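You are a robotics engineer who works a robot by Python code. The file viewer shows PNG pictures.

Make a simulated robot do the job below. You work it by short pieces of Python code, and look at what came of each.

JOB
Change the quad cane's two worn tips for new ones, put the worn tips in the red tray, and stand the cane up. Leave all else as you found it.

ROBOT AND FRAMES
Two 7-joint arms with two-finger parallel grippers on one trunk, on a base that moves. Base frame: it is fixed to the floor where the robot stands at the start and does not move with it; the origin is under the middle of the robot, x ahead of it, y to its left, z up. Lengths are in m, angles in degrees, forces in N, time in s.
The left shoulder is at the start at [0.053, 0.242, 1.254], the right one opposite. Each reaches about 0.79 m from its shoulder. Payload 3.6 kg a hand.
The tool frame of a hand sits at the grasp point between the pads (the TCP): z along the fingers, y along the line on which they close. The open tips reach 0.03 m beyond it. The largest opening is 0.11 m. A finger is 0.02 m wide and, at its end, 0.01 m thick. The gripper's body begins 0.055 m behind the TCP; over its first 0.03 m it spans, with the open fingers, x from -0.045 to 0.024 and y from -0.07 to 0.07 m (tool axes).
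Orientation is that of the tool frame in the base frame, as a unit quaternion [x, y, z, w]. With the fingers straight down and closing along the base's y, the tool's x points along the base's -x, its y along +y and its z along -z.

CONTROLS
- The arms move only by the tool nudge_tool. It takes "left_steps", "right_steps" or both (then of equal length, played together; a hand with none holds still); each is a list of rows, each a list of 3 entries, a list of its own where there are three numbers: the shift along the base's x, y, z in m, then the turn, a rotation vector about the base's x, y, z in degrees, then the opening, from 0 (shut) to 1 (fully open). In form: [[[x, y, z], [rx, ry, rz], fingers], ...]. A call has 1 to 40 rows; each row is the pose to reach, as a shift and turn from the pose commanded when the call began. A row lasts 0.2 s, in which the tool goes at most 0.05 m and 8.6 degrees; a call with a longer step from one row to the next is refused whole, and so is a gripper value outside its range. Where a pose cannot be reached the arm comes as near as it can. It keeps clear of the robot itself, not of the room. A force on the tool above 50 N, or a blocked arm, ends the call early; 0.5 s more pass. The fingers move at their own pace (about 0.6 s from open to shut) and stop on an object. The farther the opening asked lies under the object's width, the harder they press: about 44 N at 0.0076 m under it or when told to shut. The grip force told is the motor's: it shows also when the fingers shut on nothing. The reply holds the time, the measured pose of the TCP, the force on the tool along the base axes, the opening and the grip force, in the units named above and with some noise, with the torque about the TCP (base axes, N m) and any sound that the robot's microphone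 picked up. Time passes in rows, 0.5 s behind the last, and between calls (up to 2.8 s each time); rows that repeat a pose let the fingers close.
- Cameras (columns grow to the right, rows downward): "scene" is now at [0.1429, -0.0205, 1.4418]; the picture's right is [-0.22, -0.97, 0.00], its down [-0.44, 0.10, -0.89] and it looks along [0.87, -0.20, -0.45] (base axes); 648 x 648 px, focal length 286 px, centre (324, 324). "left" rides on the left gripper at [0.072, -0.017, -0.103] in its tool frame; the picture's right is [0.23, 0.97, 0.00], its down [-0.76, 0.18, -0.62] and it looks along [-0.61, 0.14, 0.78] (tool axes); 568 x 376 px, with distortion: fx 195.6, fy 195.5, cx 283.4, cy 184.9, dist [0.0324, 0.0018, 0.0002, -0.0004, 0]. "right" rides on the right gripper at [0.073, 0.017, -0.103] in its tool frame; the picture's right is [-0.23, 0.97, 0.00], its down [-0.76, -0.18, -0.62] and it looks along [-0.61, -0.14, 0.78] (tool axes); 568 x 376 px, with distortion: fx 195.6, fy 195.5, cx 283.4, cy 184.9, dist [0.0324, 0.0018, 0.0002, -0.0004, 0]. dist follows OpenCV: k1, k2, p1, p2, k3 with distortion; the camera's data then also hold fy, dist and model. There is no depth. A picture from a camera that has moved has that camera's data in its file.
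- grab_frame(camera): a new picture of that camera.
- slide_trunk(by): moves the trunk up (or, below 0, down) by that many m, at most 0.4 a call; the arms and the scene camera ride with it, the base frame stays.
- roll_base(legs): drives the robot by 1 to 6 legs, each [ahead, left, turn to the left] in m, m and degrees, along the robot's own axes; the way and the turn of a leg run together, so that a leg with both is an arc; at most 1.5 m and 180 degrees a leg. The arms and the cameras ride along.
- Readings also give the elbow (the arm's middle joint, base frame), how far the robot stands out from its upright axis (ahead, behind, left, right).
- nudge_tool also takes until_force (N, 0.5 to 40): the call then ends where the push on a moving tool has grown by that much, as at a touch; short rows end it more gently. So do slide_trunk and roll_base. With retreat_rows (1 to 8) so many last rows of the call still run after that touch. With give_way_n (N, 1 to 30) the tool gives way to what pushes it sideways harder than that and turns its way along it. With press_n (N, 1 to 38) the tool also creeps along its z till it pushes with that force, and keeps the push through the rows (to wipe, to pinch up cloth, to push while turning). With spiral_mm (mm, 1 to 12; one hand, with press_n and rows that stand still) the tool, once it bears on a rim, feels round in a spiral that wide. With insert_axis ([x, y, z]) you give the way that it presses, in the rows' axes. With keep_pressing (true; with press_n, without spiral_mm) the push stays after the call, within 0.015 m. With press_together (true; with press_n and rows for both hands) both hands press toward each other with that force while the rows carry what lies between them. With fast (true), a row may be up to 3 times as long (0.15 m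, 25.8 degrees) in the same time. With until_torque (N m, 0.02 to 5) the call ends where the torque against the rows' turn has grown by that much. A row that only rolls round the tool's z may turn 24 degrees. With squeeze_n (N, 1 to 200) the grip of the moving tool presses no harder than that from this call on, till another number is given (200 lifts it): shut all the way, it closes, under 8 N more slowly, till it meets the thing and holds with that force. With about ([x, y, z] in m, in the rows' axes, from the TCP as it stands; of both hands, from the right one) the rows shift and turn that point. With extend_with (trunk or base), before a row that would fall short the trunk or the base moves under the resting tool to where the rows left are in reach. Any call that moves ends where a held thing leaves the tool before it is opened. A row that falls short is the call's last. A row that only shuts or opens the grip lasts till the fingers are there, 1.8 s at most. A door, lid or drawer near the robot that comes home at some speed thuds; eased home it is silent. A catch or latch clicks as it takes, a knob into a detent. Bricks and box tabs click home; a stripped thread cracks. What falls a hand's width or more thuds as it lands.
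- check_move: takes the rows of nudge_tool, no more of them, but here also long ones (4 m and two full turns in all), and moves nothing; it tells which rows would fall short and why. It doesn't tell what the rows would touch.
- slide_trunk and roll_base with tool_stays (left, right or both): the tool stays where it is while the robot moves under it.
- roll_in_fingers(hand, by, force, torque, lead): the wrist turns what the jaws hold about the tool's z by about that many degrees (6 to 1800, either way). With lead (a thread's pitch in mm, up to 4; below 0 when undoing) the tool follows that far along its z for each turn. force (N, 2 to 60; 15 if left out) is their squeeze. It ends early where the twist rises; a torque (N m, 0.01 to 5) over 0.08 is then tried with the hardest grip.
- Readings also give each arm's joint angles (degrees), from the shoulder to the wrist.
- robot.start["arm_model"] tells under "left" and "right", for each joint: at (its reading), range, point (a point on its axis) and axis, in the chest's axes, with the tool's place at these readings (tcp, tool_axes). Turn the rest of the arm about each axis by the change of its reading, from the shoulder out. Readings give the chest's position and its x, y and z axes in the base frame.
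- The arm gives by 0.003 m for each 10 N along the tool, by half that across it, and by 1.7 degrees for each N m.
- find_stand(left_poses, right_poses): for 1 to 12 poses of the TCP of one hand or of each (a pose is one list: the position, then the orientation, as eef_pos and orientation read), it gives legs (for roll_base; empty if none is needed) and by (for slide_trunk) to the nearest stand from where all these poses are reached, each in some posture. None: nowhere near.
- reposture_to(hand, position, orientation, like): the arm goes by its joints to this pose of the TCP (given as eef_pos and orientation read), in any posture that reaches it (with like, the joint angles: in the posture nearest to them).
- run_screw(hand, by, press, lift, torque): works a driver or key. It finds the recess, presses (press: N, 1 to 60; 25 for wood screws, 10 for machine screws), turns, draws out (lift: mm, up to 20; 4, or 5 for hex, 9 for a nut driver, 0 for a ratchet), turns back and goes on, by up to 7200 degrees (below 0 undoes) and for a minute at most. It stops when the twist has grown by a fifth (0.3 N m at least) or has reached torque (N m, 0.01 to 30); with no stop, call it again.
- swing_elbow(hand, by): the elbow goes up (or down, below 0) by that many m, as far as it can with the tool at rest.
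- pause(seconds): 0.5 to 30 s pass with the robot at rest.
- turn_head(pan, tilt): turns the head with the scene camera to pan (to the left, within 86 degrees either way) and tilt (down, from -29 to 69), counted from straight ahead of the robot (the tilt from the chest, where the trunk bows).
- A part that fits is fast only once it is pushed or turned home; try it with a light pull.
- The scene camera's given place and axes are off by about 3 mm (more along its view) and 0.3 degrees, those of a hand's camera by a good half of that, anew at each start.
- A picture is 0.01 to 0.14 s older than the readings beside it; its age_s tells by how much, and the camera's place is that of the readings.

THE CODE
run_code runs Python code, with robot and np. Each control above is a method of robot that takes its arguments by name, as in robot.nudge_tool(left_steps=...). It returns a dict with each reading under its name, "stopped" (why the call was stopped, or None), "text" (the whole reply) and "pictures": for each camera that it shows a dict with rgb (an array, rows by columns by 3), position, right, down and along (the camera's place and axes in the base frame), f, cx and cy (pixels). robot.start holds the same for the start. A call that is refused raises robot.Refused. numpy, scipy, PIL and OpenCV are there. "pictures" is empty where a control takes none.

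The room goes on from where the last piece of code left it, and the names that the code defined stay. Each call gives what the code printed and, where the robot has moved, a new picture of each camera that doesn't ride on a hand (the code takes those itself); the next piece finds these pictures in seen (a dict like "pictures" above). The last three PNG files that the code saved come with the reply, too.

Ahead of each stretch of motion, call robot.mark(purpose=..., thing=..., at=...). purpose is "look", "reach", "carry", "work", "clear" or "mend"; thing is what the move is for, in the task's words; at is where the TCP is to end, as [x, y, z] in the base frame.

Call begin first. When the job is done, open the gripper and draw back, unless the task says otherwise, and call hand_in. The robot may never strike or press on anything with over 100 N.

Request:
begin()

```text
The code runs in /workdir/runs/start0.
time_s: 0.0
left_eef_pos: [0.382, 0.1054, 1.4011]
left_orientation: [-0.009, 1.0, -0.001, 0.0]
left_force: [0.6, 0.7, -0.9]
left_torque: [-0.02, -0.02, 0.01]
left_finger_gap: 0.1099
left_grip_force: 0.1
left_joint angles: [147.2, 22.9, -99.1, 82.7, -95.0, 136.6, -167.4]
left_elbow: [0.2433, 0.336, 1.487]
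right_eef_pos: [0.3595, -0.1109, 1.412]
right_orientation: [-0.008, 1.0, 0.001, -0.001]
right_force: [-0.4, 0.7, 0.0]
right_torque: [-0.01, 0.05, -0.06]
right_finger_gap: 0.11
right_grip_force: 0.1
right_joint angles: [146.6, 24.8, -94.0, 85.2, -98.7, 141.8, -168.9]
right_elbow: [0.2403, -0.3469, 1.4843]
trunk travel left (down, up): [-0.369, 0.394]
robot x, y, heading: [0.0009, -0.0012, -0.2]
stands out: [0.435, 0.289, 0.406, 0.412]
chest position: [0.0338, 0.001, 1.2568]
chest axes: [[0.9957, 0.0, -0.0929], [0.0, 1.0, 0.0], [0.0929, 0.0, 0.9957]]
head pan, tilt: [-12.9, 26.5]
at 0 s; pictures: scene
```

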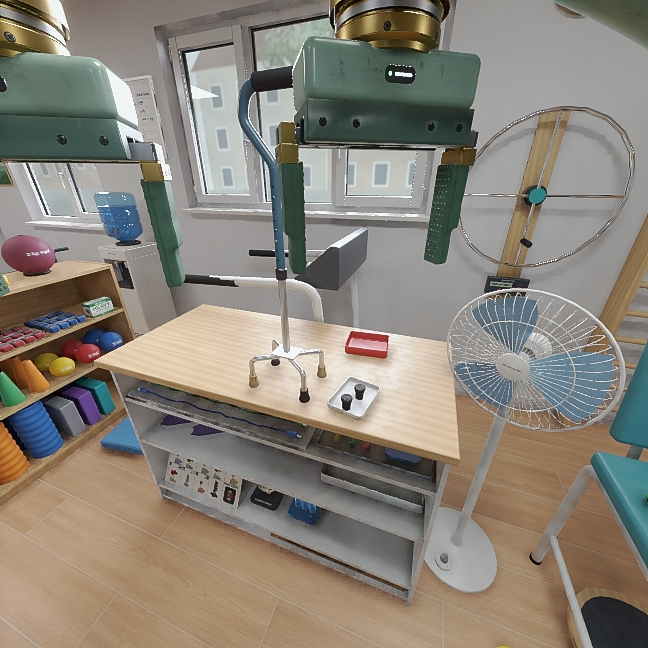

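```python
from PIL import Image
import json
print(robot.start.keys())
print(robot.start['arm_model'])
def save(p,name,box=None,s=1):
    im=Image.fromarray(p['rgb'])
    if box: im=im.crop(box)
    im=im.resize((int(im.width*s),int(im.height*s)),Image.LANCZOS)
    im.save(name)
S0=robot.start['pictures']['scene']
print({k:v for k,v in S0.items() if k!='rgb'})
save(S0,'a.png',(220,300,420,440),6)
l=robot.grab_frame(camera='left'); r=robot.grab_frame(camera='right')
L0=l['pictures']['left'];R0=r['pictures']['right']
print({k:v for k,v in L0.items() if k!='rgb'})
save(L0,'b.png',None,2);save(R0,'c.png',None,2)
```

```text
dict_keys(['stopped', 'text', 'time_s', 'left_eef_pos', 'left_orientation', 'left_force', 'left_torque', 'left_finger_gap', 'left_grip_force', 'left_joint angles', 'left_elbow', 'right_eef_pos', 'right_orientation', 'right_force', 'right_torque', 'right_finger_gap', 'right_grip_force', 'right_joint angles', 'right_elbow', 'trunk travel left (down, up)', 'robot x, y, heading', 'stands out', 'chest position', 'chest axes', 'head pan, tilt', 'pictures', 'arm_model'])
{'left': {'at': [147.16, 22.94, -99.14, 82.67, -95.01, 136.57, -167.4], 'range': [[-66.0, 170.0], [-23.0, 147.0], [-147.0, 147.0], [2.0, 144.0], [-164.0, 164.0], [-164.0, 164.0], [-172.0, 172.0]], 'point': [[0.0194, 0.1737, 0.0002], [0.0194, 0.2417, 0.0002], [0.0661, 0.2782, 0.0727], [0.1851, 0.3368, 0.2486], [0.2354, 0.2729, 0.3009], [0.3143, 0.1061, 0.3664], [0.3194, 0.106, 0.3116]], 'axis': [[0.0, -1.0, 0.0], [-0.8404, 0.0, 0.5419], [-0.499, -0.3898, -0.774], [0.7962, 0.1463, -0.587], [-0.4029, 0.8521, -0.3342], [0.1276, 0.8487, 0.5133], [-0.0928, 0.0011, 0.9957]], 'slides': [False, False, False, False, False, False, False], 'tcp': [0.3319, 0.1059, 0.1772], 'tool_axes': [[-0.9955, -0.0168, -0.0928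], [-0.0166, 0.9999, -0.0027], [0.0928, -0.0011, -0.9957]]}, 'right': {'at': [146.59, 24.78, -94.04, 85.24, -98.73, 141.84, -168.85], 'range': [[-66.0, 170.0], [-23.0, 147.0], [-147.0, 147.0], [2.0, 144.0], [-164.0, 164.0], [-164.0, 164.0], [-172.0, 172.0]], 'point': [[0.0194, -0.1737, 0.0002], [0.0194, -0.2417, 0.0002], [0.0662, -0.2809, 0.0712], [0.1837, -0.346, 0.2458], [0.2279, -0.2804, 0.3014], [0.2924, -0.1105, 0.3743], [0.2975, -0.1104, 0.3195]], 'axis': [[0.0, -1.0, 0.0], [0.835, 0.0, -0.5502], [0.4996, -0.4191, 0.7582], [-0.8167, 0.064, 0.5735], [0.3293, 0.8678, 0.3721], [-0.1335, 0.8474, -0.5139], [0.0921, 0.0009, -0.9958]], 'slides': [False, False, False, False, False, False, False], 'tcp': [0.3099, -0.1103, 0.1851], 'tool_axes': [[-0.9956, -0.0151, -0.0921], [-0.0152, 0.9999, -0.0005], [0.0921, 0.0009, -0.9958]]}}
{'position': array([ 0.1429, -0.0205,  1.4418]), 'right': array([-2.230e-01, -9.748e-01,  1.000e-04]), 'down': array([-0.4353,  0.0995, -0.8948]), 'along': array([ 0.8722, -0.1996, -0.4465]), 'f': 286.3, 'cx': 324.0, 'cy': 324.0, 'age_s': 0.018}
{'position': array([0.3089, 0.0877, 1.5038]), 'right': array([-2.433e-01,  9.700e-01, -1.000e-04]), 'down': array([0.7596, 0.1906, 0.6218]), 'along': array([ 0.6031,  0.1513, -0.7832]), 'f': 195.6, 'cx': 283.4, 'cy': 184.9, 'fy': 195.5, 'dist': array([ 0.0324,  0.0018,  0.0002, -0.0004,  0.    ]), 'model': 'radial', 'age_s': 0.016}
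at 0 s; pictures: a.png, b.png, c.png
```

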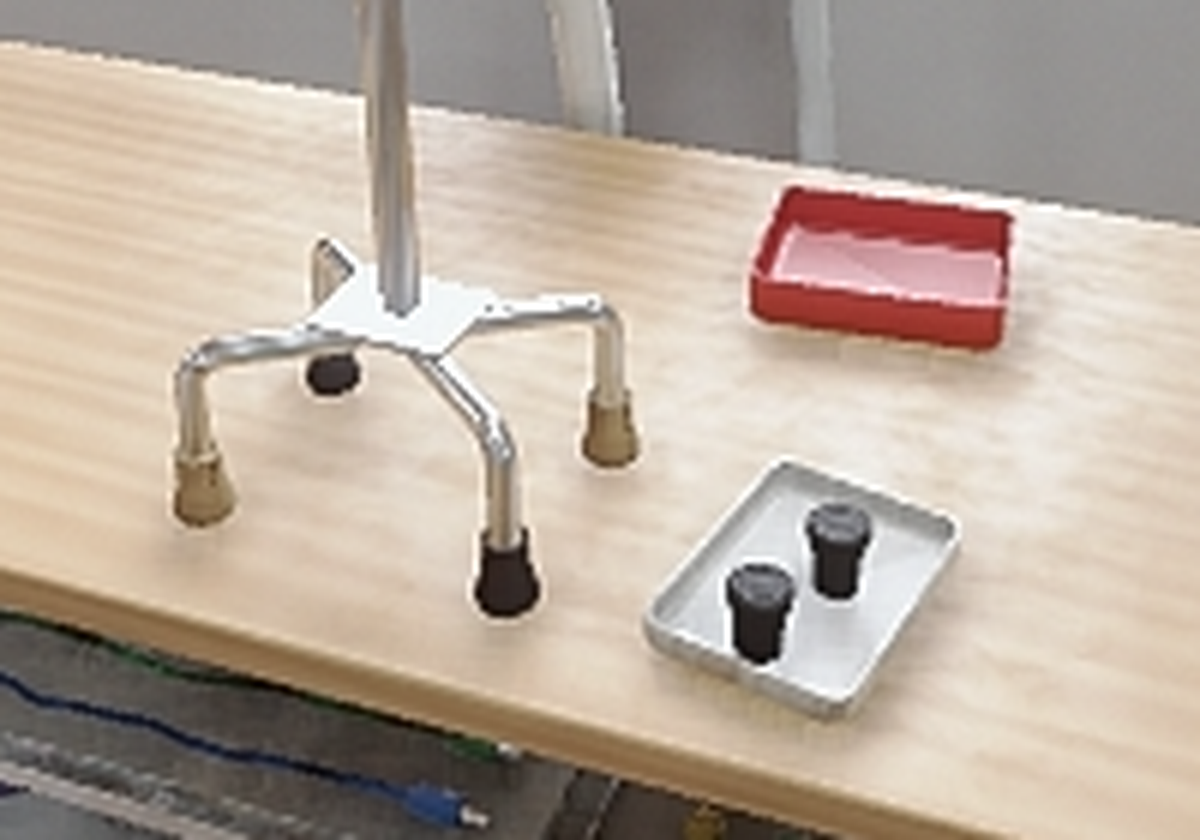

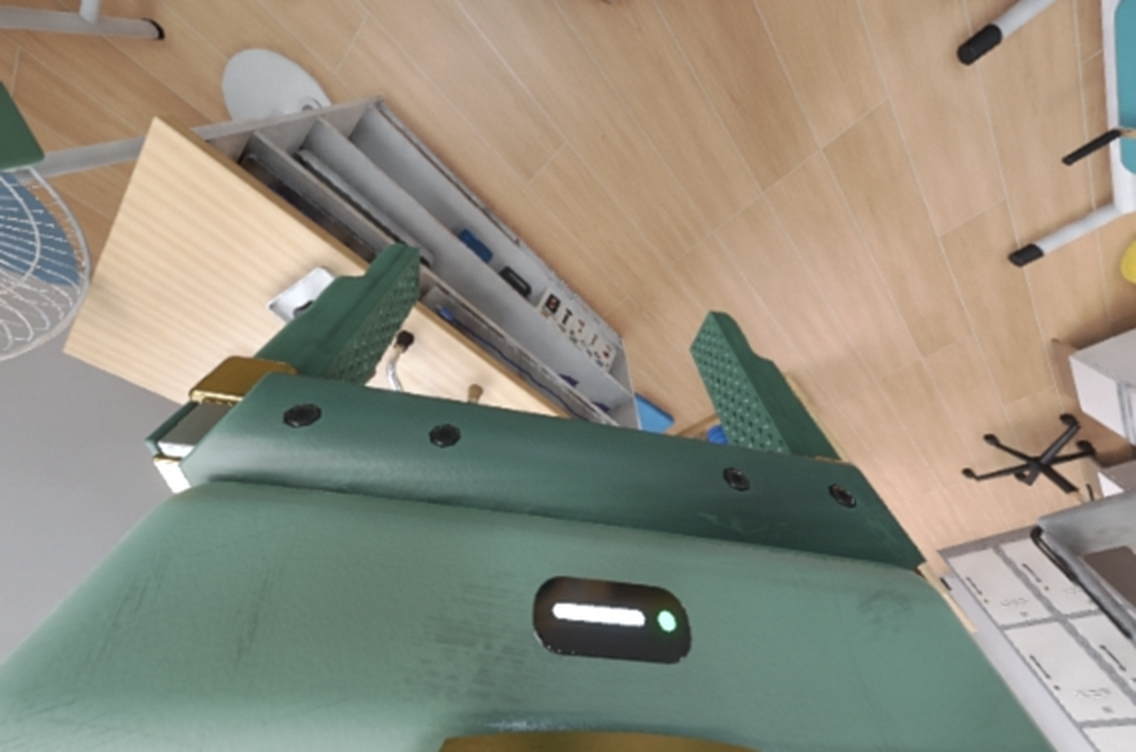

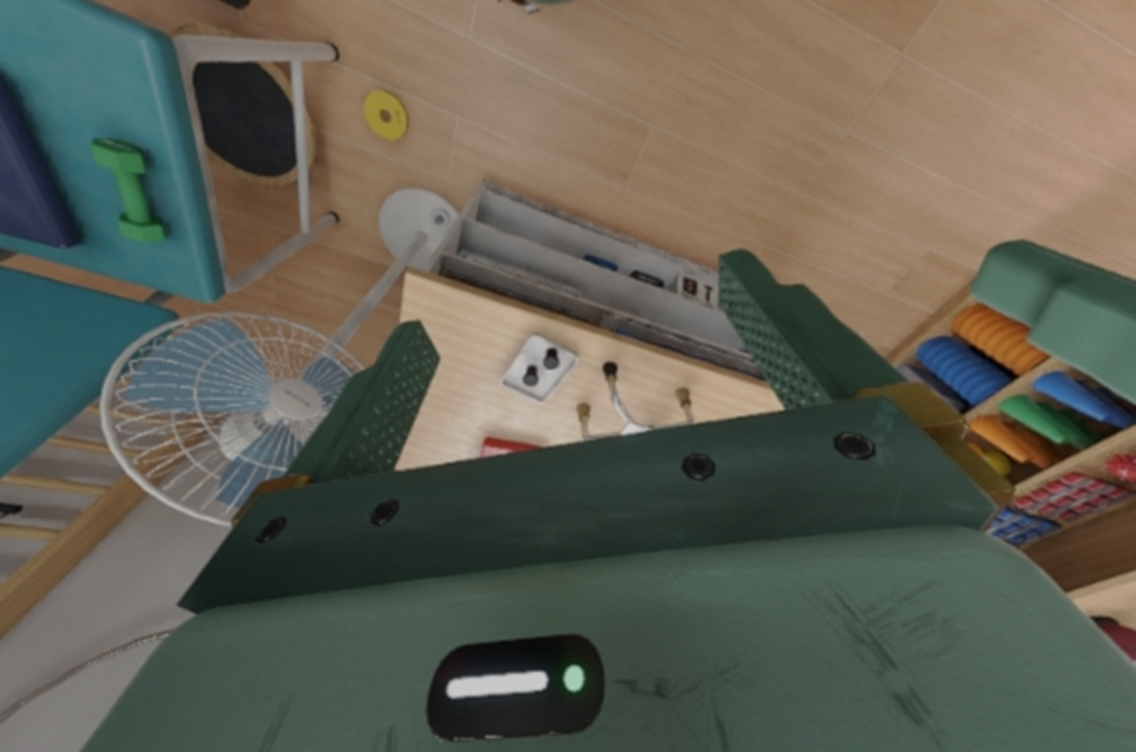

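```python
import cv2
from scipy.spatial.transform import Rotation as Rot
def ray(p,u,v):
    if 'dist' in p:
        K=np.array([[p['f'],0,p['cx']],[0,p['fy'],p['cy']],[0,0,1]])
        x,y=cv2.undistortPoints(np.array([[[u,v]]],float),K,np.array(p['dist'],float))[0,0]
    else:
        x,y=(u-p['cx'])/p['f'],(v-p['cy'])/p['f']
    d=np.array(p['along'])+x*np.array(p['right'])+y*np.array(p['down'])
    return np.array(p['position']),d/np.linalg.norm(d)
def proj(p,X):
    X=np.atleast_2d(np.array(X,float))-np.array(p['position'])
    c=np.stack([X@np.array(p['right']),X@np.array(p['down']),X@np.array(p['along'])],1)
    if 'dist' in p:
        K=np.array([[p['f'],0,p['cx']],[0,p['fy'],p['cy']],[0,0,1]])
        return cv2.projectPoints(c,np.zeros(3),np.zeros(3),K,np.array(p['dist'],float))[0][:,0]
    return np.stack([p['cx']+p['f']*c[:,0]/c[:,2],p['cy']+p['f']*c[:,1]/c[:,2]],1)
def tri(*obs):
    A=np.zeros((3,3));b=np.zeros(3);rs=[ray(*o) for o in obs]
    for o,d in rs:
        M=np.eye(3)-np.outer(d,d);A+=M;b+=M@o
    X=np.linalg.solve(A,b)
    return X,[round(float(np.linalg.norm(np.cross(X-o,d))),4) for o,d in rs]
def onz(p,u,v,z):
    o,d=ray(p,u,v);return o+d*(z-o[2])/d[2]
from PIL import ImageDraw
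def grid(p,name,box,s,step=10,pts=None,gain=1.0):
    a=np.clip(255*(p['rgb']/255.)**(1/gain),0,255).astype(np.uint8)
    im=Image.fromarray(a).crop(box);im=im.resize((int(im.width*s),int(im.height*s)),Image.BICUBIC)
    d=ImageDraw.Draw(im)
    for u in range((box[0]//step+1)*step,box[2],step):
        x=(u+.5-box[0])*s;d.line([(x,0),(x,8)],fill='red');d.text((x+2,8),str(u),fill='red')
        for v in range((box[1]//step+1)*step,box[3],step):
            y=(v+.5-box[1])*s;d.ellipse([x-1,y-1,x+1,y+1],fill='cyan')
    for v in range((box[1]//step+1)*step,box[3],step):
        y=(v+.5-box[1])*s;d.line([(0,y),(8,y)],fill='red');d.text((10,y-5),str(v),fill='red')
    if pts is not None:
        for u,v in proj(p,pts):
            x=(u+.5-box[0])*s;y=(v+.5-box[1])*s;d.ellipse([x-1.5,y-1.5,x+1.5,y+1.5],fill='magenta')
    im.save(name)
np.set_printoptions(precision=4,suppress=True)
grid(S0,'a.png',(240,325,400,425),8)
grid(R0,'b.png',(195,125,365,240),7,gain=1.4)
grid(S0,'c.png',(200,50,360,370),4,step=20)
```

```text
at 0 s; pictures: a.png, b.png, c.png
```

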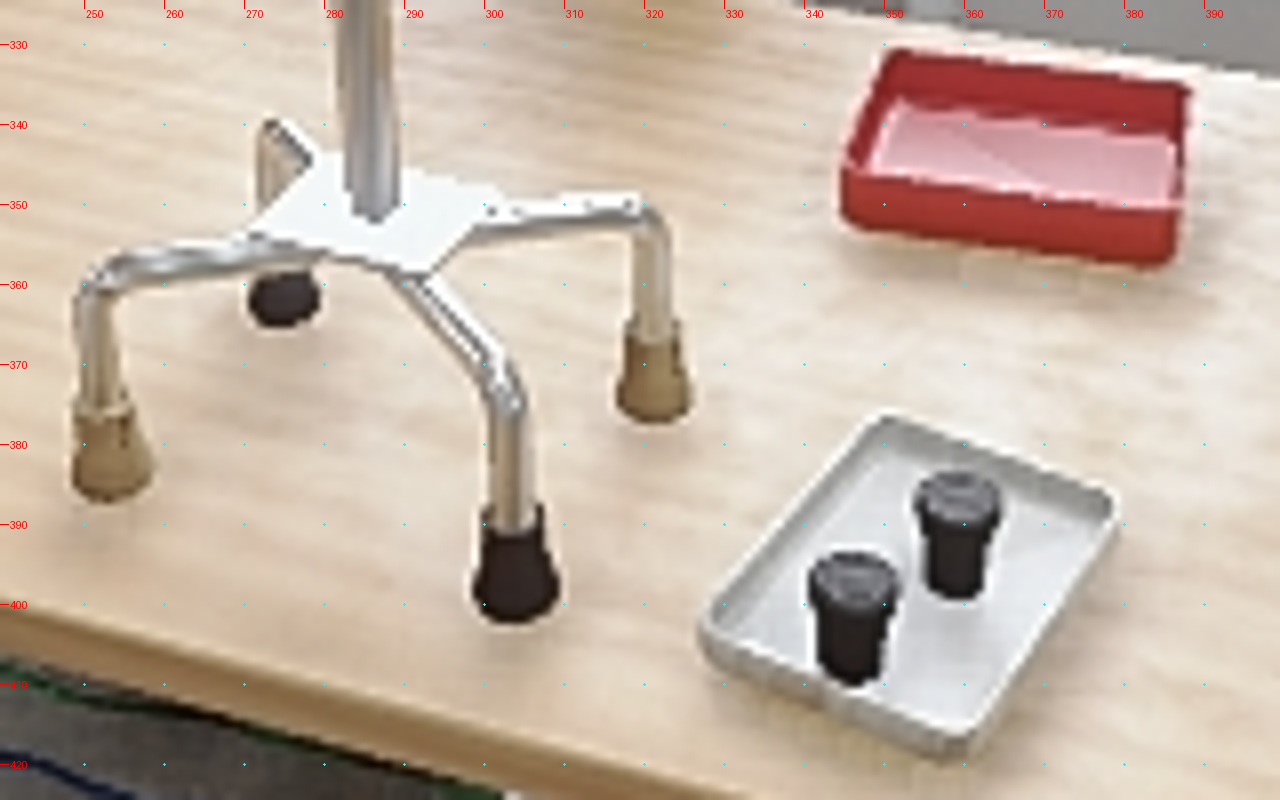

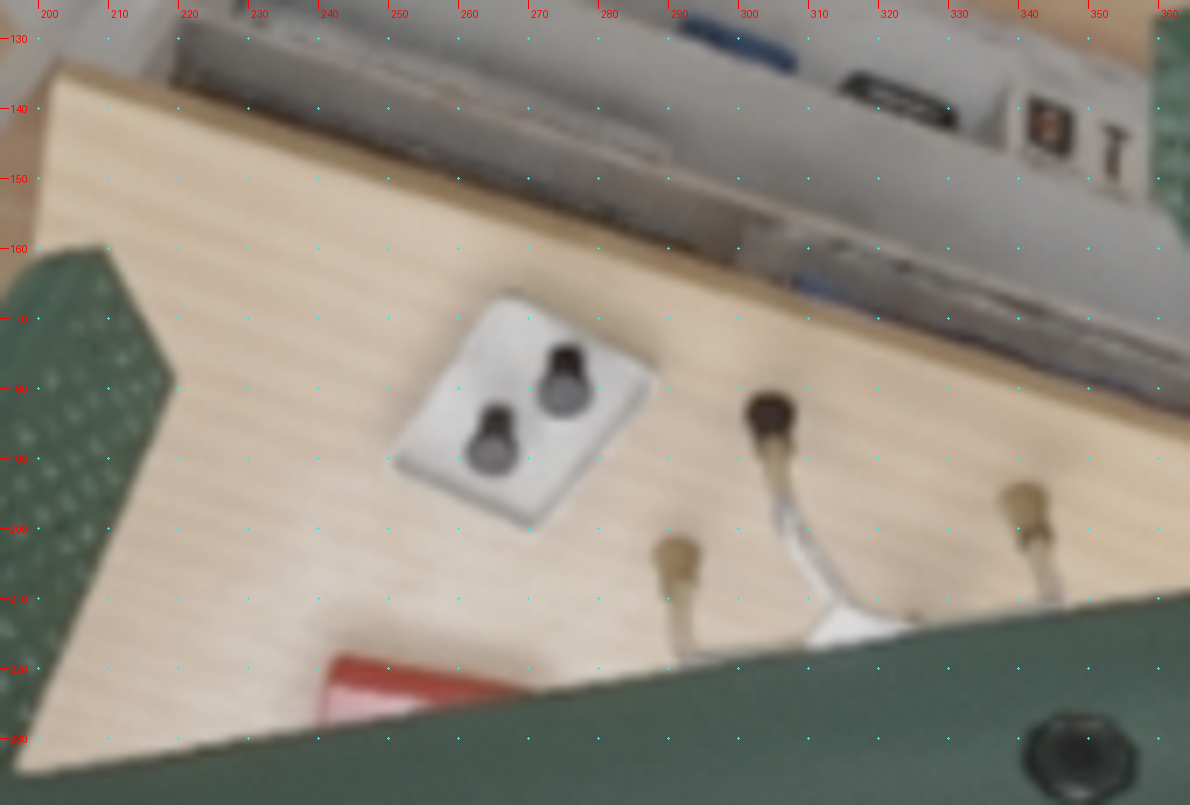

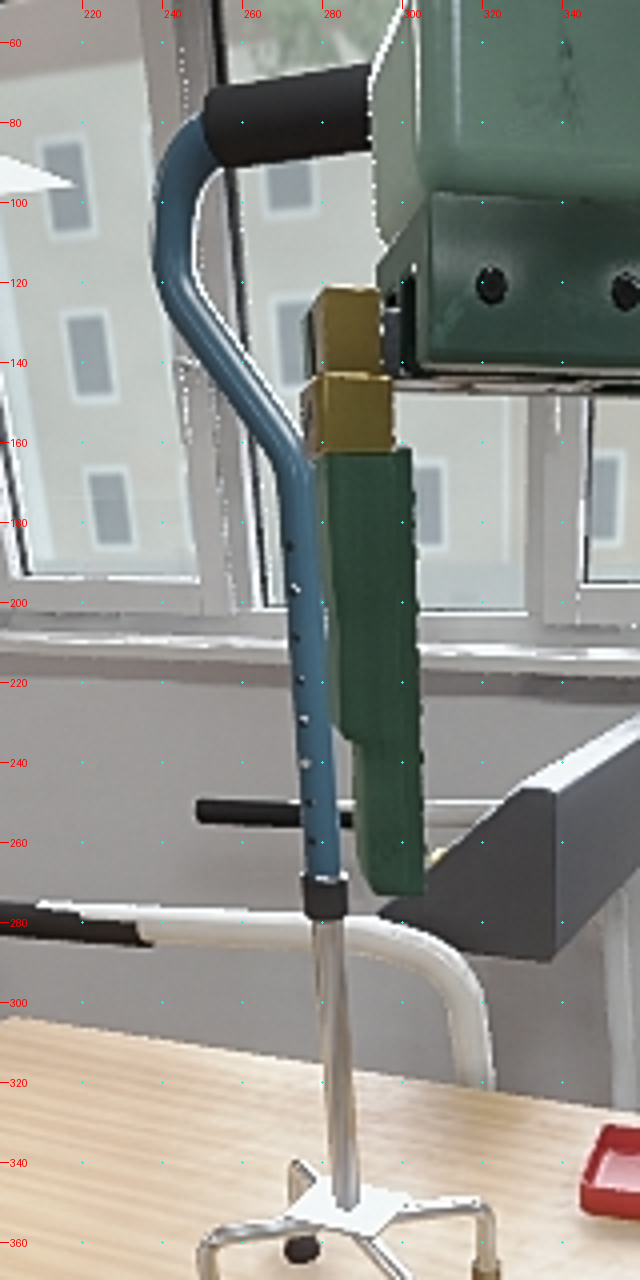

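```python
for n,a,b in [('new1 top',(346.2,396.5),(275,181)),('new2 top',(359.2,386.3),(264.8,189.3)),('black front',(304,397.5),(304.6,183.6)),('tanR',(321.3,373.5),(291.2,204)),('tanL',(253.3,383.3),(340.8,196.3)),('table corner',(459.5,458),(202.3,135.8)),('wtray c',(379.5,386.5),(250,190.5)),('wtray c',(350,376),(270,200.5))]:
    print(n,tri((S0,*a),(R0,*b)))
grid(S0,'a.png',(80,290,480,480),3,step=20)
grid(L0,'b.png',(20,30,320,230),4,step=20)
```

```text
new1 top (array([ 0.7372, -0.2228,  0.9035]), [0.0027, 0.0027])
new2 top (array([ 0.767 , -0.2718,  0.9071]), [0.0033, 0.0033])
black front (array([ 0.8084, -0.1132,  0.861 ]), [0.0019, 0.0019])
tanR (array([ 0.9175, -0.1911,  0.8578]), [0.0027, 0.0027])
tanL (array([0.9222, 0.0354, 0.8526]), [0.0017, 0.0017])
table corner (array([ 0.517 , -0.4323,  0.8655]), [0.0026, 0.0026])
wtray c (array([ 0.7748, -0.3397,  0.8882]), [0.003, 0.003])
wtray c (array([ 0.8597, -0.2753,  0.8755]), [0.0041, 0.0041])
at 0 s; pictures: a.png, b.png
```

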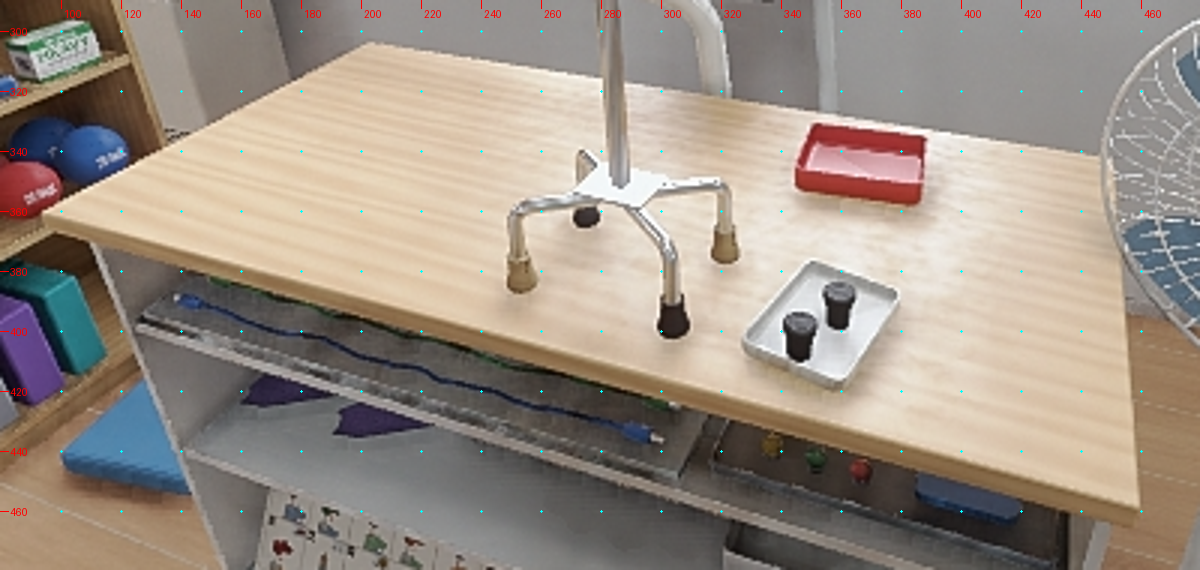

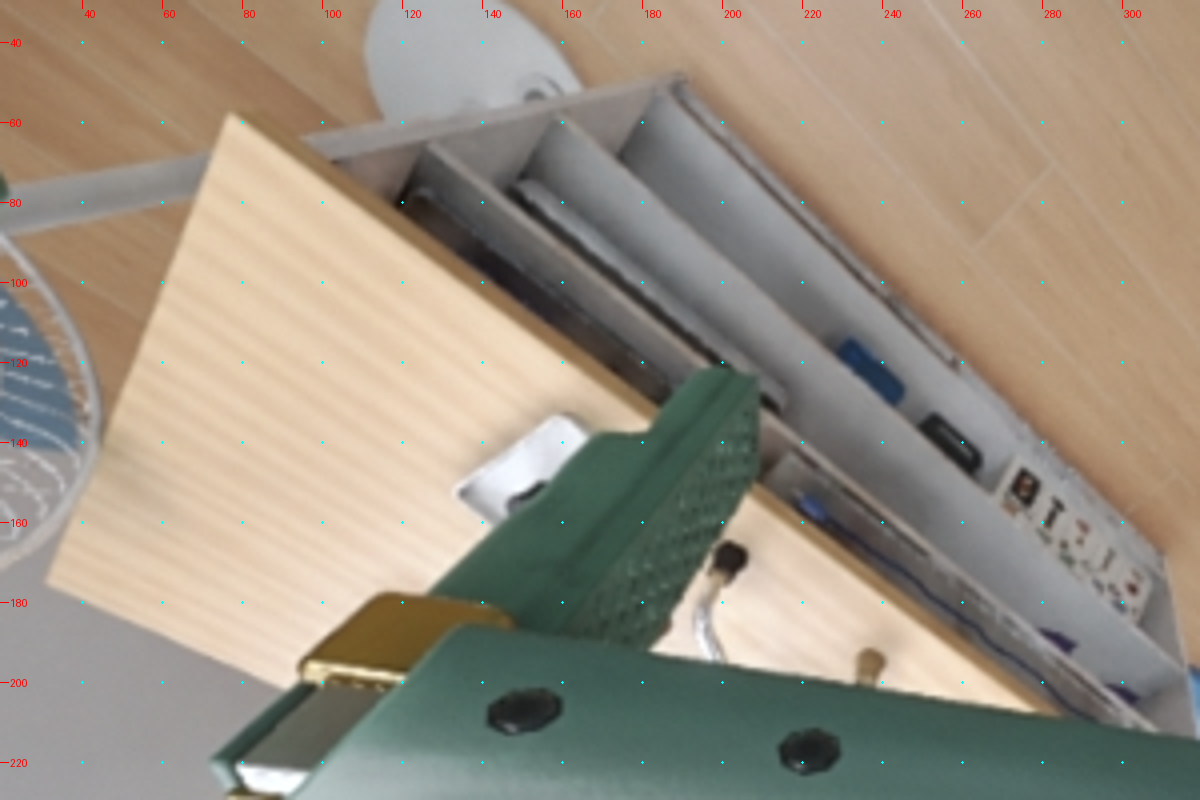

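```python
print(tri((S0,459.5,458),(R0,202.3,135.8),(L0,77,57.5)))
print(tri((S0,304,397.5),(R0,304.6,183.6),(L0,202,168.5)))
print(tri((S0,253.3,383.3),(R0,340.8,196.3),(L0,237.3,194.8)))
zt=0.85
for n,uv in dict(FR=(459.5,458),FL=(94,361),BL=(203,304),BR=(447,341),blackF=(304,398.5),tanR=(321.3,374.5),tanL=(253.3,384.3),blackB=(275,362.5),redA=(345,352),redB=(386,358),w1=(327,407),w2=(359,419.5)).items():
    print(n,onz(S0,*uv,zt))
for n,uv in dict(cabFR=(411,604),cabFL=(160,497),fan=(460,550),fanfront=(470,593),leg=(535,560),shelf=(0,505),shelf2=(120,420)).items(): print(n,onz(S0,*uv,0))
c=(onz(S0,321.3,374.5,zt)+onz(S0,253.3,384.3,zt))/2
def atr(p,u,v,c):
    o,d=ray(p,u,v);t=(c[:2]-o[:2])@d[:2]/(d[:2]@d[:2]);return o+t*d
for uv in [(286.3,350.5),(281,279),(280.5,268),(274,167),(243,115),(253,81),(290,76)]:print(uv,atr(S0,*uv,c))
```

```text
(array([ 0.5173, -0.4328,  0.862 ]), [0.0027, 0.0034, 0.0032])
(array([ 0.7946, -0.1124,  0.8739]), [0.0029, 0.0029, 0.0022])
(array([0.9016, 0.0322, 0.8694]), [0.0033, 0.0032, 0.0026])
FR [ 0.5279 -0.4407  0.85  ]
FL [1.1903 0.6072 0.85  ]
BL [1.6791 0.2961 0.85  ]
BR [ 1.032 -0.746  0.85 ]
blackF [ 0.8176 -0.1125  0.85  ]
tanR [ 0.9239 -0.1898  0.85  ]
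tanL [0.9217 0.0374 0.85  ]
blackB [ 1.0322 -0.0407  0.85  ]
redA [ 1.0442 -0.3102  0.85  ]
redB [ 0.9697 -0.4476  0.85  ]
w1 [ 0.7664 -0.1722  0.85  ]
w2 [ 0.6988 -0.2474  0.85  ]
cabFR [ 0.5561 -0.4553  0.    ]
cabFL [1.2191 0.5913 0.    ]
fan [ 0.6715 -0.7511  0.    ]
fanfront [ 0.5344 -0.6962  0.    ]
leg [ 0.5679 -1.0385  0.    ]
shelf [1.3526 1.356  0.    ]
shelf2 [1.8522 0.9998 0.    ]
(286.3, 350.5) [ 0.9227 -0.0767  0.9625]
(281, 279) [ 0.9228 -0.0756  1.1969]
(280.5, 268) [ 0.9228 -0.0763  1.2282]
(274, 167) [ 0.9227 -0.0774  1.4718]
(243, 115) [ 0.9226 -0.0183  1.5704]
(253, 81) [ 0.9238 -0.046   1.6302]
(290, 76) [ 0.9165 -0.1236  1.641 ]
at 0 s; pictures: none, as the robot has not moved
```

```python
from scipy.optimize import least_squares
AM=robot.start['arm_model']
def fk(h,q):
    m=AM[h];R=np.eye(3);t=np.zeros(3);pts=[]
    for i in range(7):
        p=np.array(m['point'][i]);a=np.array(m['axis'][i]);a=a/np.linalg.norm(a)
        pts.append(R@p+t)
        Ri=Rot.from_rotvec(a*np.radians(q[i]-m['at'][i])).as_matrix()
        t=R@(p-Ri@p)+t;R=R@Ri
    return R@np.array(m['tcp'])+t,R@np.array(m['tool_axes']).T,np.array(pts)
st=robot.start
Cp=np.array(st['chest position']);CR=np.array(st['chest axes']).T
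p,R,pts=fk('left',st['left_joint angles']);print(Cp+CR@p,Rot.from_matrix(CR@R).as_quat(),Cp+CR@pts[3])
th=np.radians(-32.3)
A=np.array([np.cos(th),np.sin(th),0]);B=np.array([-np.sin(th),np.cos(th),0]);Z=np.array([0,0,1.])
TM=np.stack([A,B,Z],1)
def W(a,b,z): return TM@np.array([a,b,z],float)
def T(p): return TM.T@np.array(p,float)
def ori(z,x):
    z=np.array(z,float);z/=np.linalg.norm(z);x=np.array(x,float);x=x-z*(x@z);x/=np.linalg.norm(x)
    return Rot.from_matrix(np.stack([x,np.cross(z,x),z],1))
def pose(p,r): return [float(v) for v in list(p)+list(r.as_quat())]
LP=[pose(W(.82,.43,1.15),ori(A,Z)),pose(W(.85,.62,.95),ori(A,B)),pose(W(.87,.62,.92),ori(-Z,B))]
RP=[pose(W(.92,.32,1.05),ori(B,Z)),pose(W(.78,.32,1.0),ori(B,Z)),pose(W(.742,.205,.90),ori(-Z,-A)),pose(W(1.09,.217,.92),ori(-Z+.7*A,B))]
print(robot.find_stand(left_poses=LP,right_poses=RP))
print('fan hub',tri((S0,511,368),(R0,144,199)), T(tri((S0,511,368),(R0,144,199))[0]))
grid(S0,'a.png',(420,260,648,620),3,step=20)
```

```text
[0.3803 0.1066 1.4026] [-0.0079  1.     -0.0003  0.0001] [0.2411 0.3376 1.4873]
{'stopped': None, 'text': 'legs: [[0.525, 0.0, 0.0], [0.0, 0.0, -15.0]]\nby: 0.0', 'legs': [[0.525, 0.0, 0.0], [0.0, 0.0, -15.0]], 'by': 0.0, 'pictures': {}}
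fan hub (array([ 0.6522, -0.6676,  0.9916]), [0.0099, 0.0099]) [ 0.908  -0.2157  0.9916]
at 0 s; pictures: scene, a.png
```

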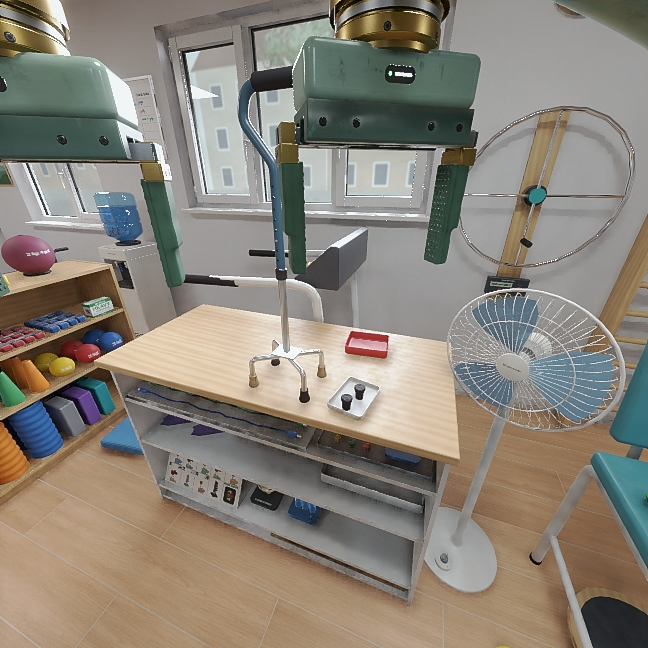

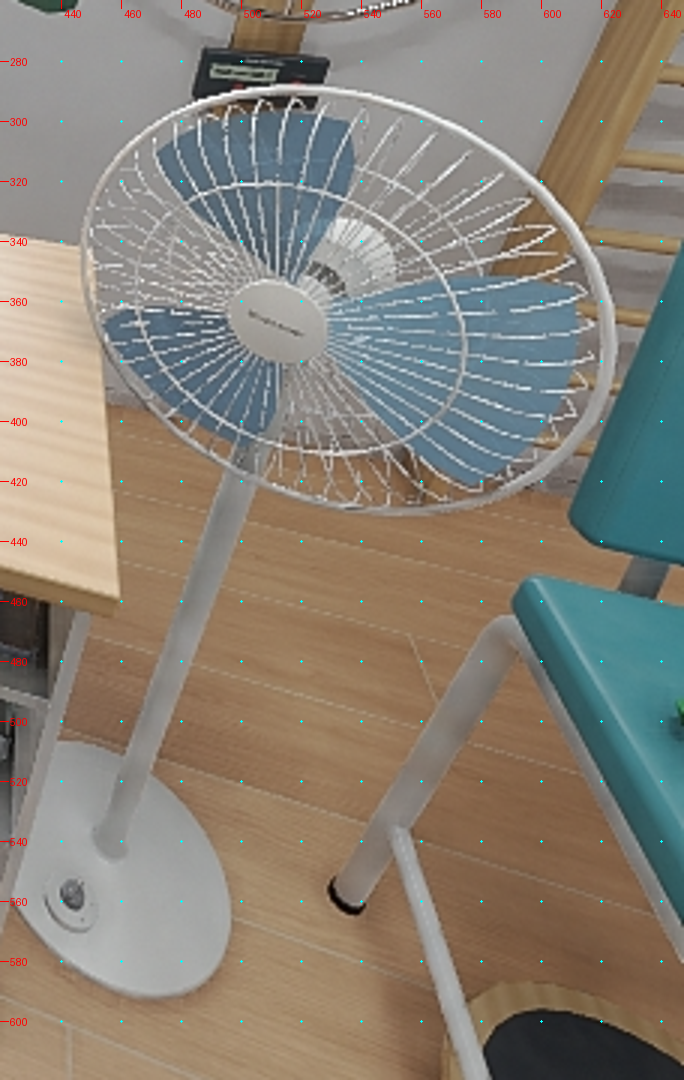

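```python
def rod(a,t):
    K=np.array([[0,-a[2],a[1]],[a[2],0,-a[0]],[-a[1],a[0],0]]);return np.eye(3)+np.sin(t)*K+(1-np.cos(t))*K@K
MP={h:(np.array(AM[h]['point']),np.array(AM[h]['axis'])/np.linalg.norm(AM[h]['axis'],axis=1)[:,None],np.array(AM[h]['at']),np.array(AM[h]['tcp']),Rot.from_matrix(np.array(AM[h]['tool_axes']).T).as_matrix(),np.array(AM[h]['range'])) for h in AM}
def fkj(h,q):
    P,Ax,at,tcp,TA,rg=MP[h];R=np.eye(3);t=np.zeros(3);pts=np.zeros((7,3));axs=np.zeros((7,3))
    for i in range(7):
        pts[i]=R@P[i]+t;axs[i]=R@Ax[i]
        Ri=rod(Ax[i],np.radians(q[i]-at[i]));t=R@(P[i]-Ri@P[i])+t;R=R@Ri
    p=R@tcp+t
    return p,R@TA,pts,np.vstack([np.cross(axs,p-pts).T,axs.T])
def ik(h,q0,p,R,chest,it=60,center=0.0):
    cp,cR=chest;p=cR.T@(p-cp);R=cR.T@R.as_matrix();q=np.array(q0,float);rg=MP[h][5]
    w=np.array([1,1,1,.3,.3,.3])
    for k in range(it):
        pp,RR,pts,J=fkj(h,q)
        e=np.r_[p-pp,cv2.Rodrigues(R@RR.T)[0][:,0]]*w
        if np.linalg.norm(e)<2e-4 and (center==0 or k>3):break
        J=J*w[:,None];Ji=J.T@np.linalg.inv(J@J.T+1e-4*np.eye(6))
        dq=Ji@e
        if center and k<3:
            x=(q-rg.mean(1))/(np.diff(rg,axis=1)[:,0]/2)
            dq+=(np.eye(7)-Ji@J)@(-center*x**5)
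        dq*=min(1,.4/max(1e-9,np.abs(dq).max()))
        q=np.clip(q+np.degrees(dq),rg[:,0]+1,rg[:,1]-1)
    return q,np.linalg.norm(e),cp+cR@pts[3]
def chest_at(a,b,dz=0,yaw=0):
    Rz=Rot.from_euler('z',np.degrees(th)+yaw,degrees=True).as_matrix()
    return W(a,b,0)+Rz@(Cp+[0,0,dz]),Rz@CR
def sols(h,p,R,chest,n=60):
    rng=np.random.default_rng(0);rg=MP[h][5];out=[]
    for i in range(n):
        q,e,el=ik(h,rng.uniform(rg[:,0],rg[:,1]),p,R,chest,40)
        if e<1e-3 and all(np.abs(q-o[0]).max()>30 for o in out): out.append((q,T(el)))
    return sorted(out,key=lambda o:(np.sign(o[0][5]),o[1][2]))
ch=chest_at(.34,.42)
for nm,h,p,R in [('L grasp camup','left',W(.82,.43,1.15),ori(A,Z)),('L p1','left',W(.85,.62,.95),ori(A,B)),('L p2','left',W(.87,.62,.92),ori(-Z,B)),('R tip1','right',W(.92,.32,1.05),ori(B,Z)),('R new','right',W(.742,.205,.90),ori(-Z,-A))]:
    print(nm)
    for q,el in sols(h,p,R,ch): print('  ',q.round(0),el.round(2))
```

```text
L grasp camup
   [   7.  -22.  -37.  121.  -40.  -56. -143.] [0.42 0.53 0.97]
   [  29.    0.  -53.  121.  -23.  -89. -108.] [0.53 0.64 0.98]
   [  85.   14. -102.  121.   40. -140.  -29.] [0.7  0.71 1.19]
   [ 109.    4. -123.  121.   65. -142.    2.] [0.7  0.66 1.31]
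   [  8. -21. -37. 121. 110.  57.   9.] [0.43 0.53 0.97]
   [ 61.  14. -81. 121. 105. 123.  31.] [0.65 0.71 1.09]
   [  92.   12. -108.  121.  116.  143.   49.] [0.7  0.7  1.23]
L p1
   [ -4.  -7.  -2. 106.  -6.  -8. -87.] [0.37 0.62 0.94]
   [  -3.  -22.   11.  106.   65.  -19. -165.] [0.38 0.55 0.96]
   [  6.  26. -33. 106. -55. -43.   8.] [0.42 0.78 0.97]
   [ 32.  43. -71. 106. -37. -74.  35.] [0.51 0.85 1.04]
   [  57.   43. -104.  106.  -20.  -94.   56.] [0.58 0.86 1.1 ]
   [  85.   28. -144.  106.   12. -120.   91.] [0.67 0.79 1.18]
   [ -4.  -6.  -3. 106. 163.   8.  96.] [0.37 0.63 0.94]
   [  -4.  -10.    1.  106. -163.    8.   59.] [0.37 0.61 0.95]
   [  -3.  -22.   11.  106. -124.   19.    6.] [0.38 0.55 0.96]
   [ 15.  35. -48. 106. 102.  56. 170.] [0.46 0.82 0.99]
   [  84.   30. -141.  106.  110.  118. -171.] [0.66 0.8  1.18]
L p2
   [  42.    4.  -13.   79.   73. -150.  -15.] [0.6  0.68 1.02]
   [  41.  -13.    9.   79.   43. -148.  -36.] [0.59 0.6  1.02]
   [  63.   30.  -65.   79.   98. -112.  -11.] [0.64 0.8  1.12]
   [ 103.   24. -133.   79.  125.  -62.  -27.] [0.69 0.77 1.28]
   [ 41. -10.   4.  79. 107. 150.  25.] [0.59 0.61 1.02]
   [ 47.  17. -33.  79. 163. 137.  66.] [0.61 0.74 1.05]
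   [  59.   28.  -58.   79. -163.  117.   91.] [0.63 0.79 1.1 ]
   [ 109.   18. -146.   79.  -72.   52.  117.] [0.69 0.74 1.3 ]
R tip1
   [  50.   10.  -11.   51.  139. -107.  128.] [0.63 0.13 1.06]
   [ 57.  23. -44.  51. 163. -90. 113.] [0.64 0.08 1.09]
   [  62.  -16.   60.   51.  106. -162.  155.] [0.66 0.24 1.1 ]
   [  79.   29. -102.   51. -145.  -82.   87.] [0.67 0.05 1.17]
   [  90.   24. -132.   51. -114.  -89.   78.] [0.68 0.07 1.21]
   [  94.   -9.  145.   51.   -4. -142.  101.] [0.7  0.21 1.22]
   [  50.    9.   -9.   51. -112.  108. -120.] [0.63 0.13 1.06]
   [  51.   -3.   19.   51. -150.  128. -132.] [0.64 0.19 1.06]
   [  60.   25.  -53.   51.  -60.   87. -122.] [0.64 0.07 1.1 ]
   [  73.   29.  -88.   51.  -25.   81. -134.] [0.66 0.05 1.15]
   [  93.   21. -143.   51.   22.   93. -159.] [0.69 0.09 1.22]
R new
   [  22.   20.  -21.  111.  101. -163.  103.] [0.5  0.08 0.98]
   [  40.   41.  -51.  111.   95. -124.   96.] [ 0.55 -0.01  1.06]
   [ 77.  49. -99. 111.  96. -88.  92.] [ 0.61 -0.04  1.18]
   [ 111.   31. -146.  111.   99.  -48.   87.] [0.66 0.03 1.31]
   [ 19. -22.  13. 111.  79. 163.  85.] [0.49 0.29 0.98]
   [ 23.  22. -23. 111. 140. 159. 142.] [0.51 0.07 0.98]
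   [  45.   44.  -59.  111. -163.  117. -163.] [ 0.56 -0.02  1.08]
   [ 111.   31. -146.  111. -106.   48. -118.] [0.66 0.03 1.31]
at 0 s; pictures: none, as the robot has not moved
```

```python
grid(R0,'a.png',(90,0,400,40),4,step=20,gain=1.4)
grid(L0,'b.png',(150,0,460,40),4,step=20)
for z in (0,.1,.3): print(onz(R0,262,5,z),onz(R0,118,3,z),onz(R0,200,0,z),onz(R0,350,0,z),onz(L0,303,1,z),onz(L0,250,0,z),onz(L0,380,0,z))
```

```text
[ 0.1744 -0.1919  0.    ] [ 0.0137 -0.9688  0.    ] [ 0.0865 -0.5222  0.    ] [0.2615 0.2904 0.    ] [0.1802 0.1675 0.    ] [ 0.2482 -0.117   0.    ] [0.0787 0.5776 0.    ]
[ 0.1819 -0.1854  0.1   ] [ 0.0318 -0.911   0.1   ] [ 0.0998 -0.4939  0.1   ] [0.2633 0.265  0.1   ] [0.1888 0.1622 0.1   ] [ 0.2523 -0.1034  0.1   ] [0.094 0.545 0.1  ]
[ 0.1969 -0.1725  0.3   ] [ 0.068  -0.7955  0.3   ] [ 0.1264 -0.4373  0.3   ] [0.2668 0.2143 0.3   ] [0.2059 0.1516 0.3   ] [ 0.2603 -0.0762  0.3   ] [0.1246 0.4798 0.3   ]
at 0 s; pictures: a.png, b.png
```

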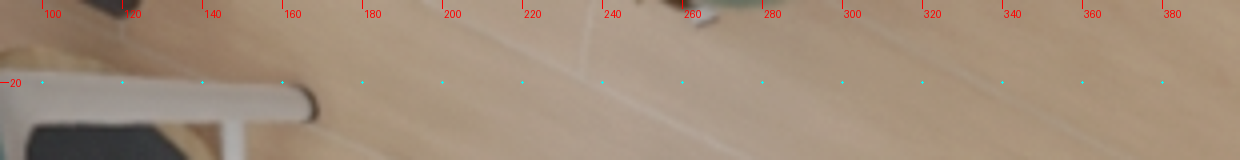

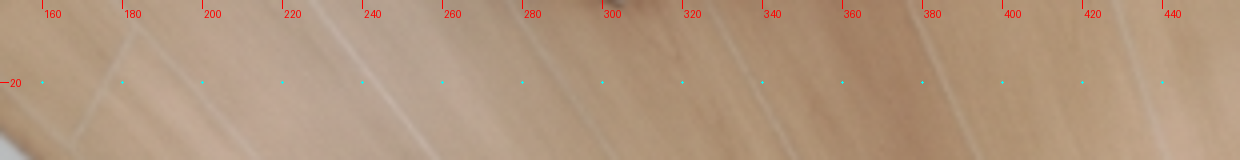

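```python
from scipy.spatial.transform import Slerp
def follow(h,q,poses,chest,n=12):
    out=[];rg=MP[h][5]
    for (p0,r0),(p1,r1) in zip(poses[:-1],poses[1:]):
        sl=Slerp([0,1],Rot.concatenate([r0,r1]));me=0;mm=999
        for t in np.linspace(0,1,n):
            q,e,el=ik(h,q,p0+(p1-p0)*t,sl(t),chest,30,center=.1);me=max(me,e);mm=min(mm,(q-rg[:,0]).min(),(rg[:,1]-q).min())
        print('   ',q.round(0),T(el).round(2),'err %.4f margin %.0f'%(me,mm))
    return q
ch=chest_at(.34,.33,0,12)
g=np.radians(12);D=np.cos(g)*B+np.sin(g)*A;N=np.cross(D,Z)
print(T(N))
Ls=[(W(.73,.43,1.15),ori(A,Z)),(W(.82,.43,1.15),ori(A,Z)),(W(.91,.62,.96),ori(N,D)),(W(.91,.62,.92),ori(-Z,D)),(W(.82,.43,1.17),ori(A,Z))]
for q,el in sols('left',*Ls[0],ch,30):
    if 1.0<el[2]<1.22: print('L',q.round(0),el.round(2));follow('left',q,Ls,ch)
Rs=[(W(.885,.19,1.08),ori(D,Z)),(W(.915,.33,1.06),ori(D,Z)),(W(1.08,.21,.90),ori(A+.2*B-1.2*Z,Z)),(W(.742,.205,.9),ori(-Z,A*.9-.44*B)),(W(.915,.33,1.06),ori(D,Z)),(W(.76,.36,1.01),ori(D,Z))]
Rs2=[Rs[0],Rs[1],(W(1.08,.21,.90),ori(A+.2*B-1.2*Z,B)),(W(.742,.205,.9),ori(-Z,D)),Rs[4],Rs[5]]
for q,el in sols('right',*Rs[0],ch,30):
    if 1.05<el[2]<1.25: print('R',q.round(0),el.round(2));follow('right',q,Rs,ch);print();follow('right',q,Rs2,ch)
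```

```text
[ 0.9781 -0.2079  0.    ]
R [ 24.  52. -20.  94. 156. -59. 112.] [ 0.58 -0.11  1.07]
    [ 33.  26. -21.  87. 126. -58. 124.] [0.62 0.02 1.01] err 0.0000 margin 11
    [ 54. -14.  40.  52.  -4. -61. 171.] [0.67 0.21 1.07] err 0.0040 margin 1
    [  45.  -22.   49.  139.  -43. -123.  171.] [0.62 0.24 1.04] err 0.3981 margin 1
    [  32.   -7.   17.   87.  105. -102.  141.] [0.6  0.17 0.99] err 0.3981 margin 1
    [  1.   4.  -5. 114. 103. -73. 132.] [0.45 0.09 0.94] err 0.0000 margin 18

    [ 33.  26. -21.  87. 126. -58. 124.] [0.62 0.02 1.01] err 0.0000 margin 11
    [ 56.  21. -44.  52.  45. -57. 138.] [0.7  0.06 1.08] err 0.0000 margin 34
    [  13.  -22.   11.  119.   45. -163.  165.] [0.48 0.23 0.97] err 0.0232 margin 1
    [ 29.   7.   2.  87. 112. -83. 136.] [0.6  0.1  0.98] err 0.1160 margin 1
    [  2.  11. -10. 114. 104. -63. 130.] [0.47 0.05 0.95] err 0.0000 margin 30
R [  56.   68.  -72.   94. -163.  -50.   77.] [ 0.61 -0.14  1.17]
    [  80.   47. -104.   87. -134.  -39.   49.] [ 0.7  -0.05  1.19] err 0.0000 margin 4
    [  68.   28.  -78.   52. -146.   47.   28.] [0.72 0.04 1.13] err 0.0000 margin 16
    [  76.   50. -100.  119. -140.   89.   85.] [ 0.69 -0.07  1.18] err 0.0000 margin 14
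    [  79.   47. -102.   87. -137.  -38.   51.] [ 0.7  -0.05  1.18] err 0.0113 margin 1
    [  58.   52.  -94.  114. -112.  -23.   -2.] [ 0.65 -0.08  1.12] err 0.0000 margin 29

    [  80.   47. -104.   87. -134.  -39.   49.] [ 0.7  -0.05  1.19] err 0.0000 margin 4
    [  94.   18. -146.   52. -107.   18.  -17.] [0.75 0.09 1.22] err 0.1499 margin 1
    [  92.   46. -120.  119. -130.   74.   -9.] [ 0.71 -0.05  1.23] err 0.0000 margin 8
    [  46.   41.  -50.   87.  -45.   39. -100.] [ 0.65 -0.04  1.08] err 0.0000 margin 25
    [ 23.  45. -50. 114. -49.  17. -97.] [ 0.57 -0.07  1.04] err 0.0000 margin 30
R [  91.   67. -118.   94. -135.  -55.   59.] [ 0.64 -0.13  1.23]
    [  85.   46. -111.   87. -126.  -42.   45.] [ 0.71 -0.05  1.2 ] err 0.0000 margin 28
    [  67.   27.  -76.   52. -148.   48.   26.] [0.72 0.04 1.13] err 0.0000 margin 15
    [  76.   50. -100.  119. -140.   89.   85.] [ 0.69 -0.07  1.18] err 0.0000 margin 13
    [  79.   47. -102.   87. -137.  -38.   51.] [ 0.7  -0.05  1.18] err 0.0110 margin 1
    [  58.   52.  -94.  114. -112.  -23.   -2.] [ 0.65 -0.08  1.12] err 0.0000 margin 29

    [  85.   46. -111.   87. -126.  -42.   45.] [ 0.71 -0.05  1.2 ] err 0.0000 margin 28
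    [  94.   18. -146.   52. -107.   18.  -17.] [0.75 0.09 1.22] err 0.1487 margin 1
    [  92.   46. -120.  119. -130.   74.   -9.] [ 0.71 -0.05  1.23] err 0.0000 margin 8
    [  46.   41.  -50.   87.  -45.   39. -100.] [ 0.65 -0.04  1.08] err 0.0000 margin 25
    [ 23.  45. -50. 114. -49.  17. -97.] [ 0.57 -0.07  1.04] err 0.0000 margin 30
R [  26.   55.  -25.   94.  -49.   56. -103.] [ 0.58 -0.12  1.09]
    [ 40.  36. -39.  87. -61.  44. -93.] [ 0.64 -0.03  1.05] err 0.0000 margin 50
    [  67.   27.  -74.   52. -148.   48.   26.] [0.72 0.04 1.12] err 0.0001 margin 14
    [  75.   50.  -99.  119. -140.   90.   84.] [ 0.69 -0.07  1.17] err 0.0000 margin 13
    [  79.   47. -102.   87. -137.  -38.   51.] [ 0.7  -0.05  1.18] err 0.0109 margin 1
    [  58.   52.  -94.  114. -112.  -23.   -2.] [ 0.65 -0.08  1.12] err 0.0000 margin 29

    [ 40.  36. -39.  87. -61.  44. -93.] [ 0.64 -0.03  1.05] err 0.0000 margin 50
    [  74.   28.  -91.   52. -139.   42.  -47.] [0.73 0.04 1.15] err 0.0000 margin 25
    [  82.   49. -107.  119. -136.   84.  -15.] [ 0.7  -0.06  1.19] err 0.0000 margin 21
    [ 44.  40. -47.  87. -49.  40. -98.] [ 0.65 -0.04  1.07] err 0.0000 margin 25
    [ 22.  44. -48. 114. -54.  18. -94.] [ 0.57 -0.07  1.03] err 0.0000 margin 30
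at 0 s; pictures: none, as the robot has not moved
```

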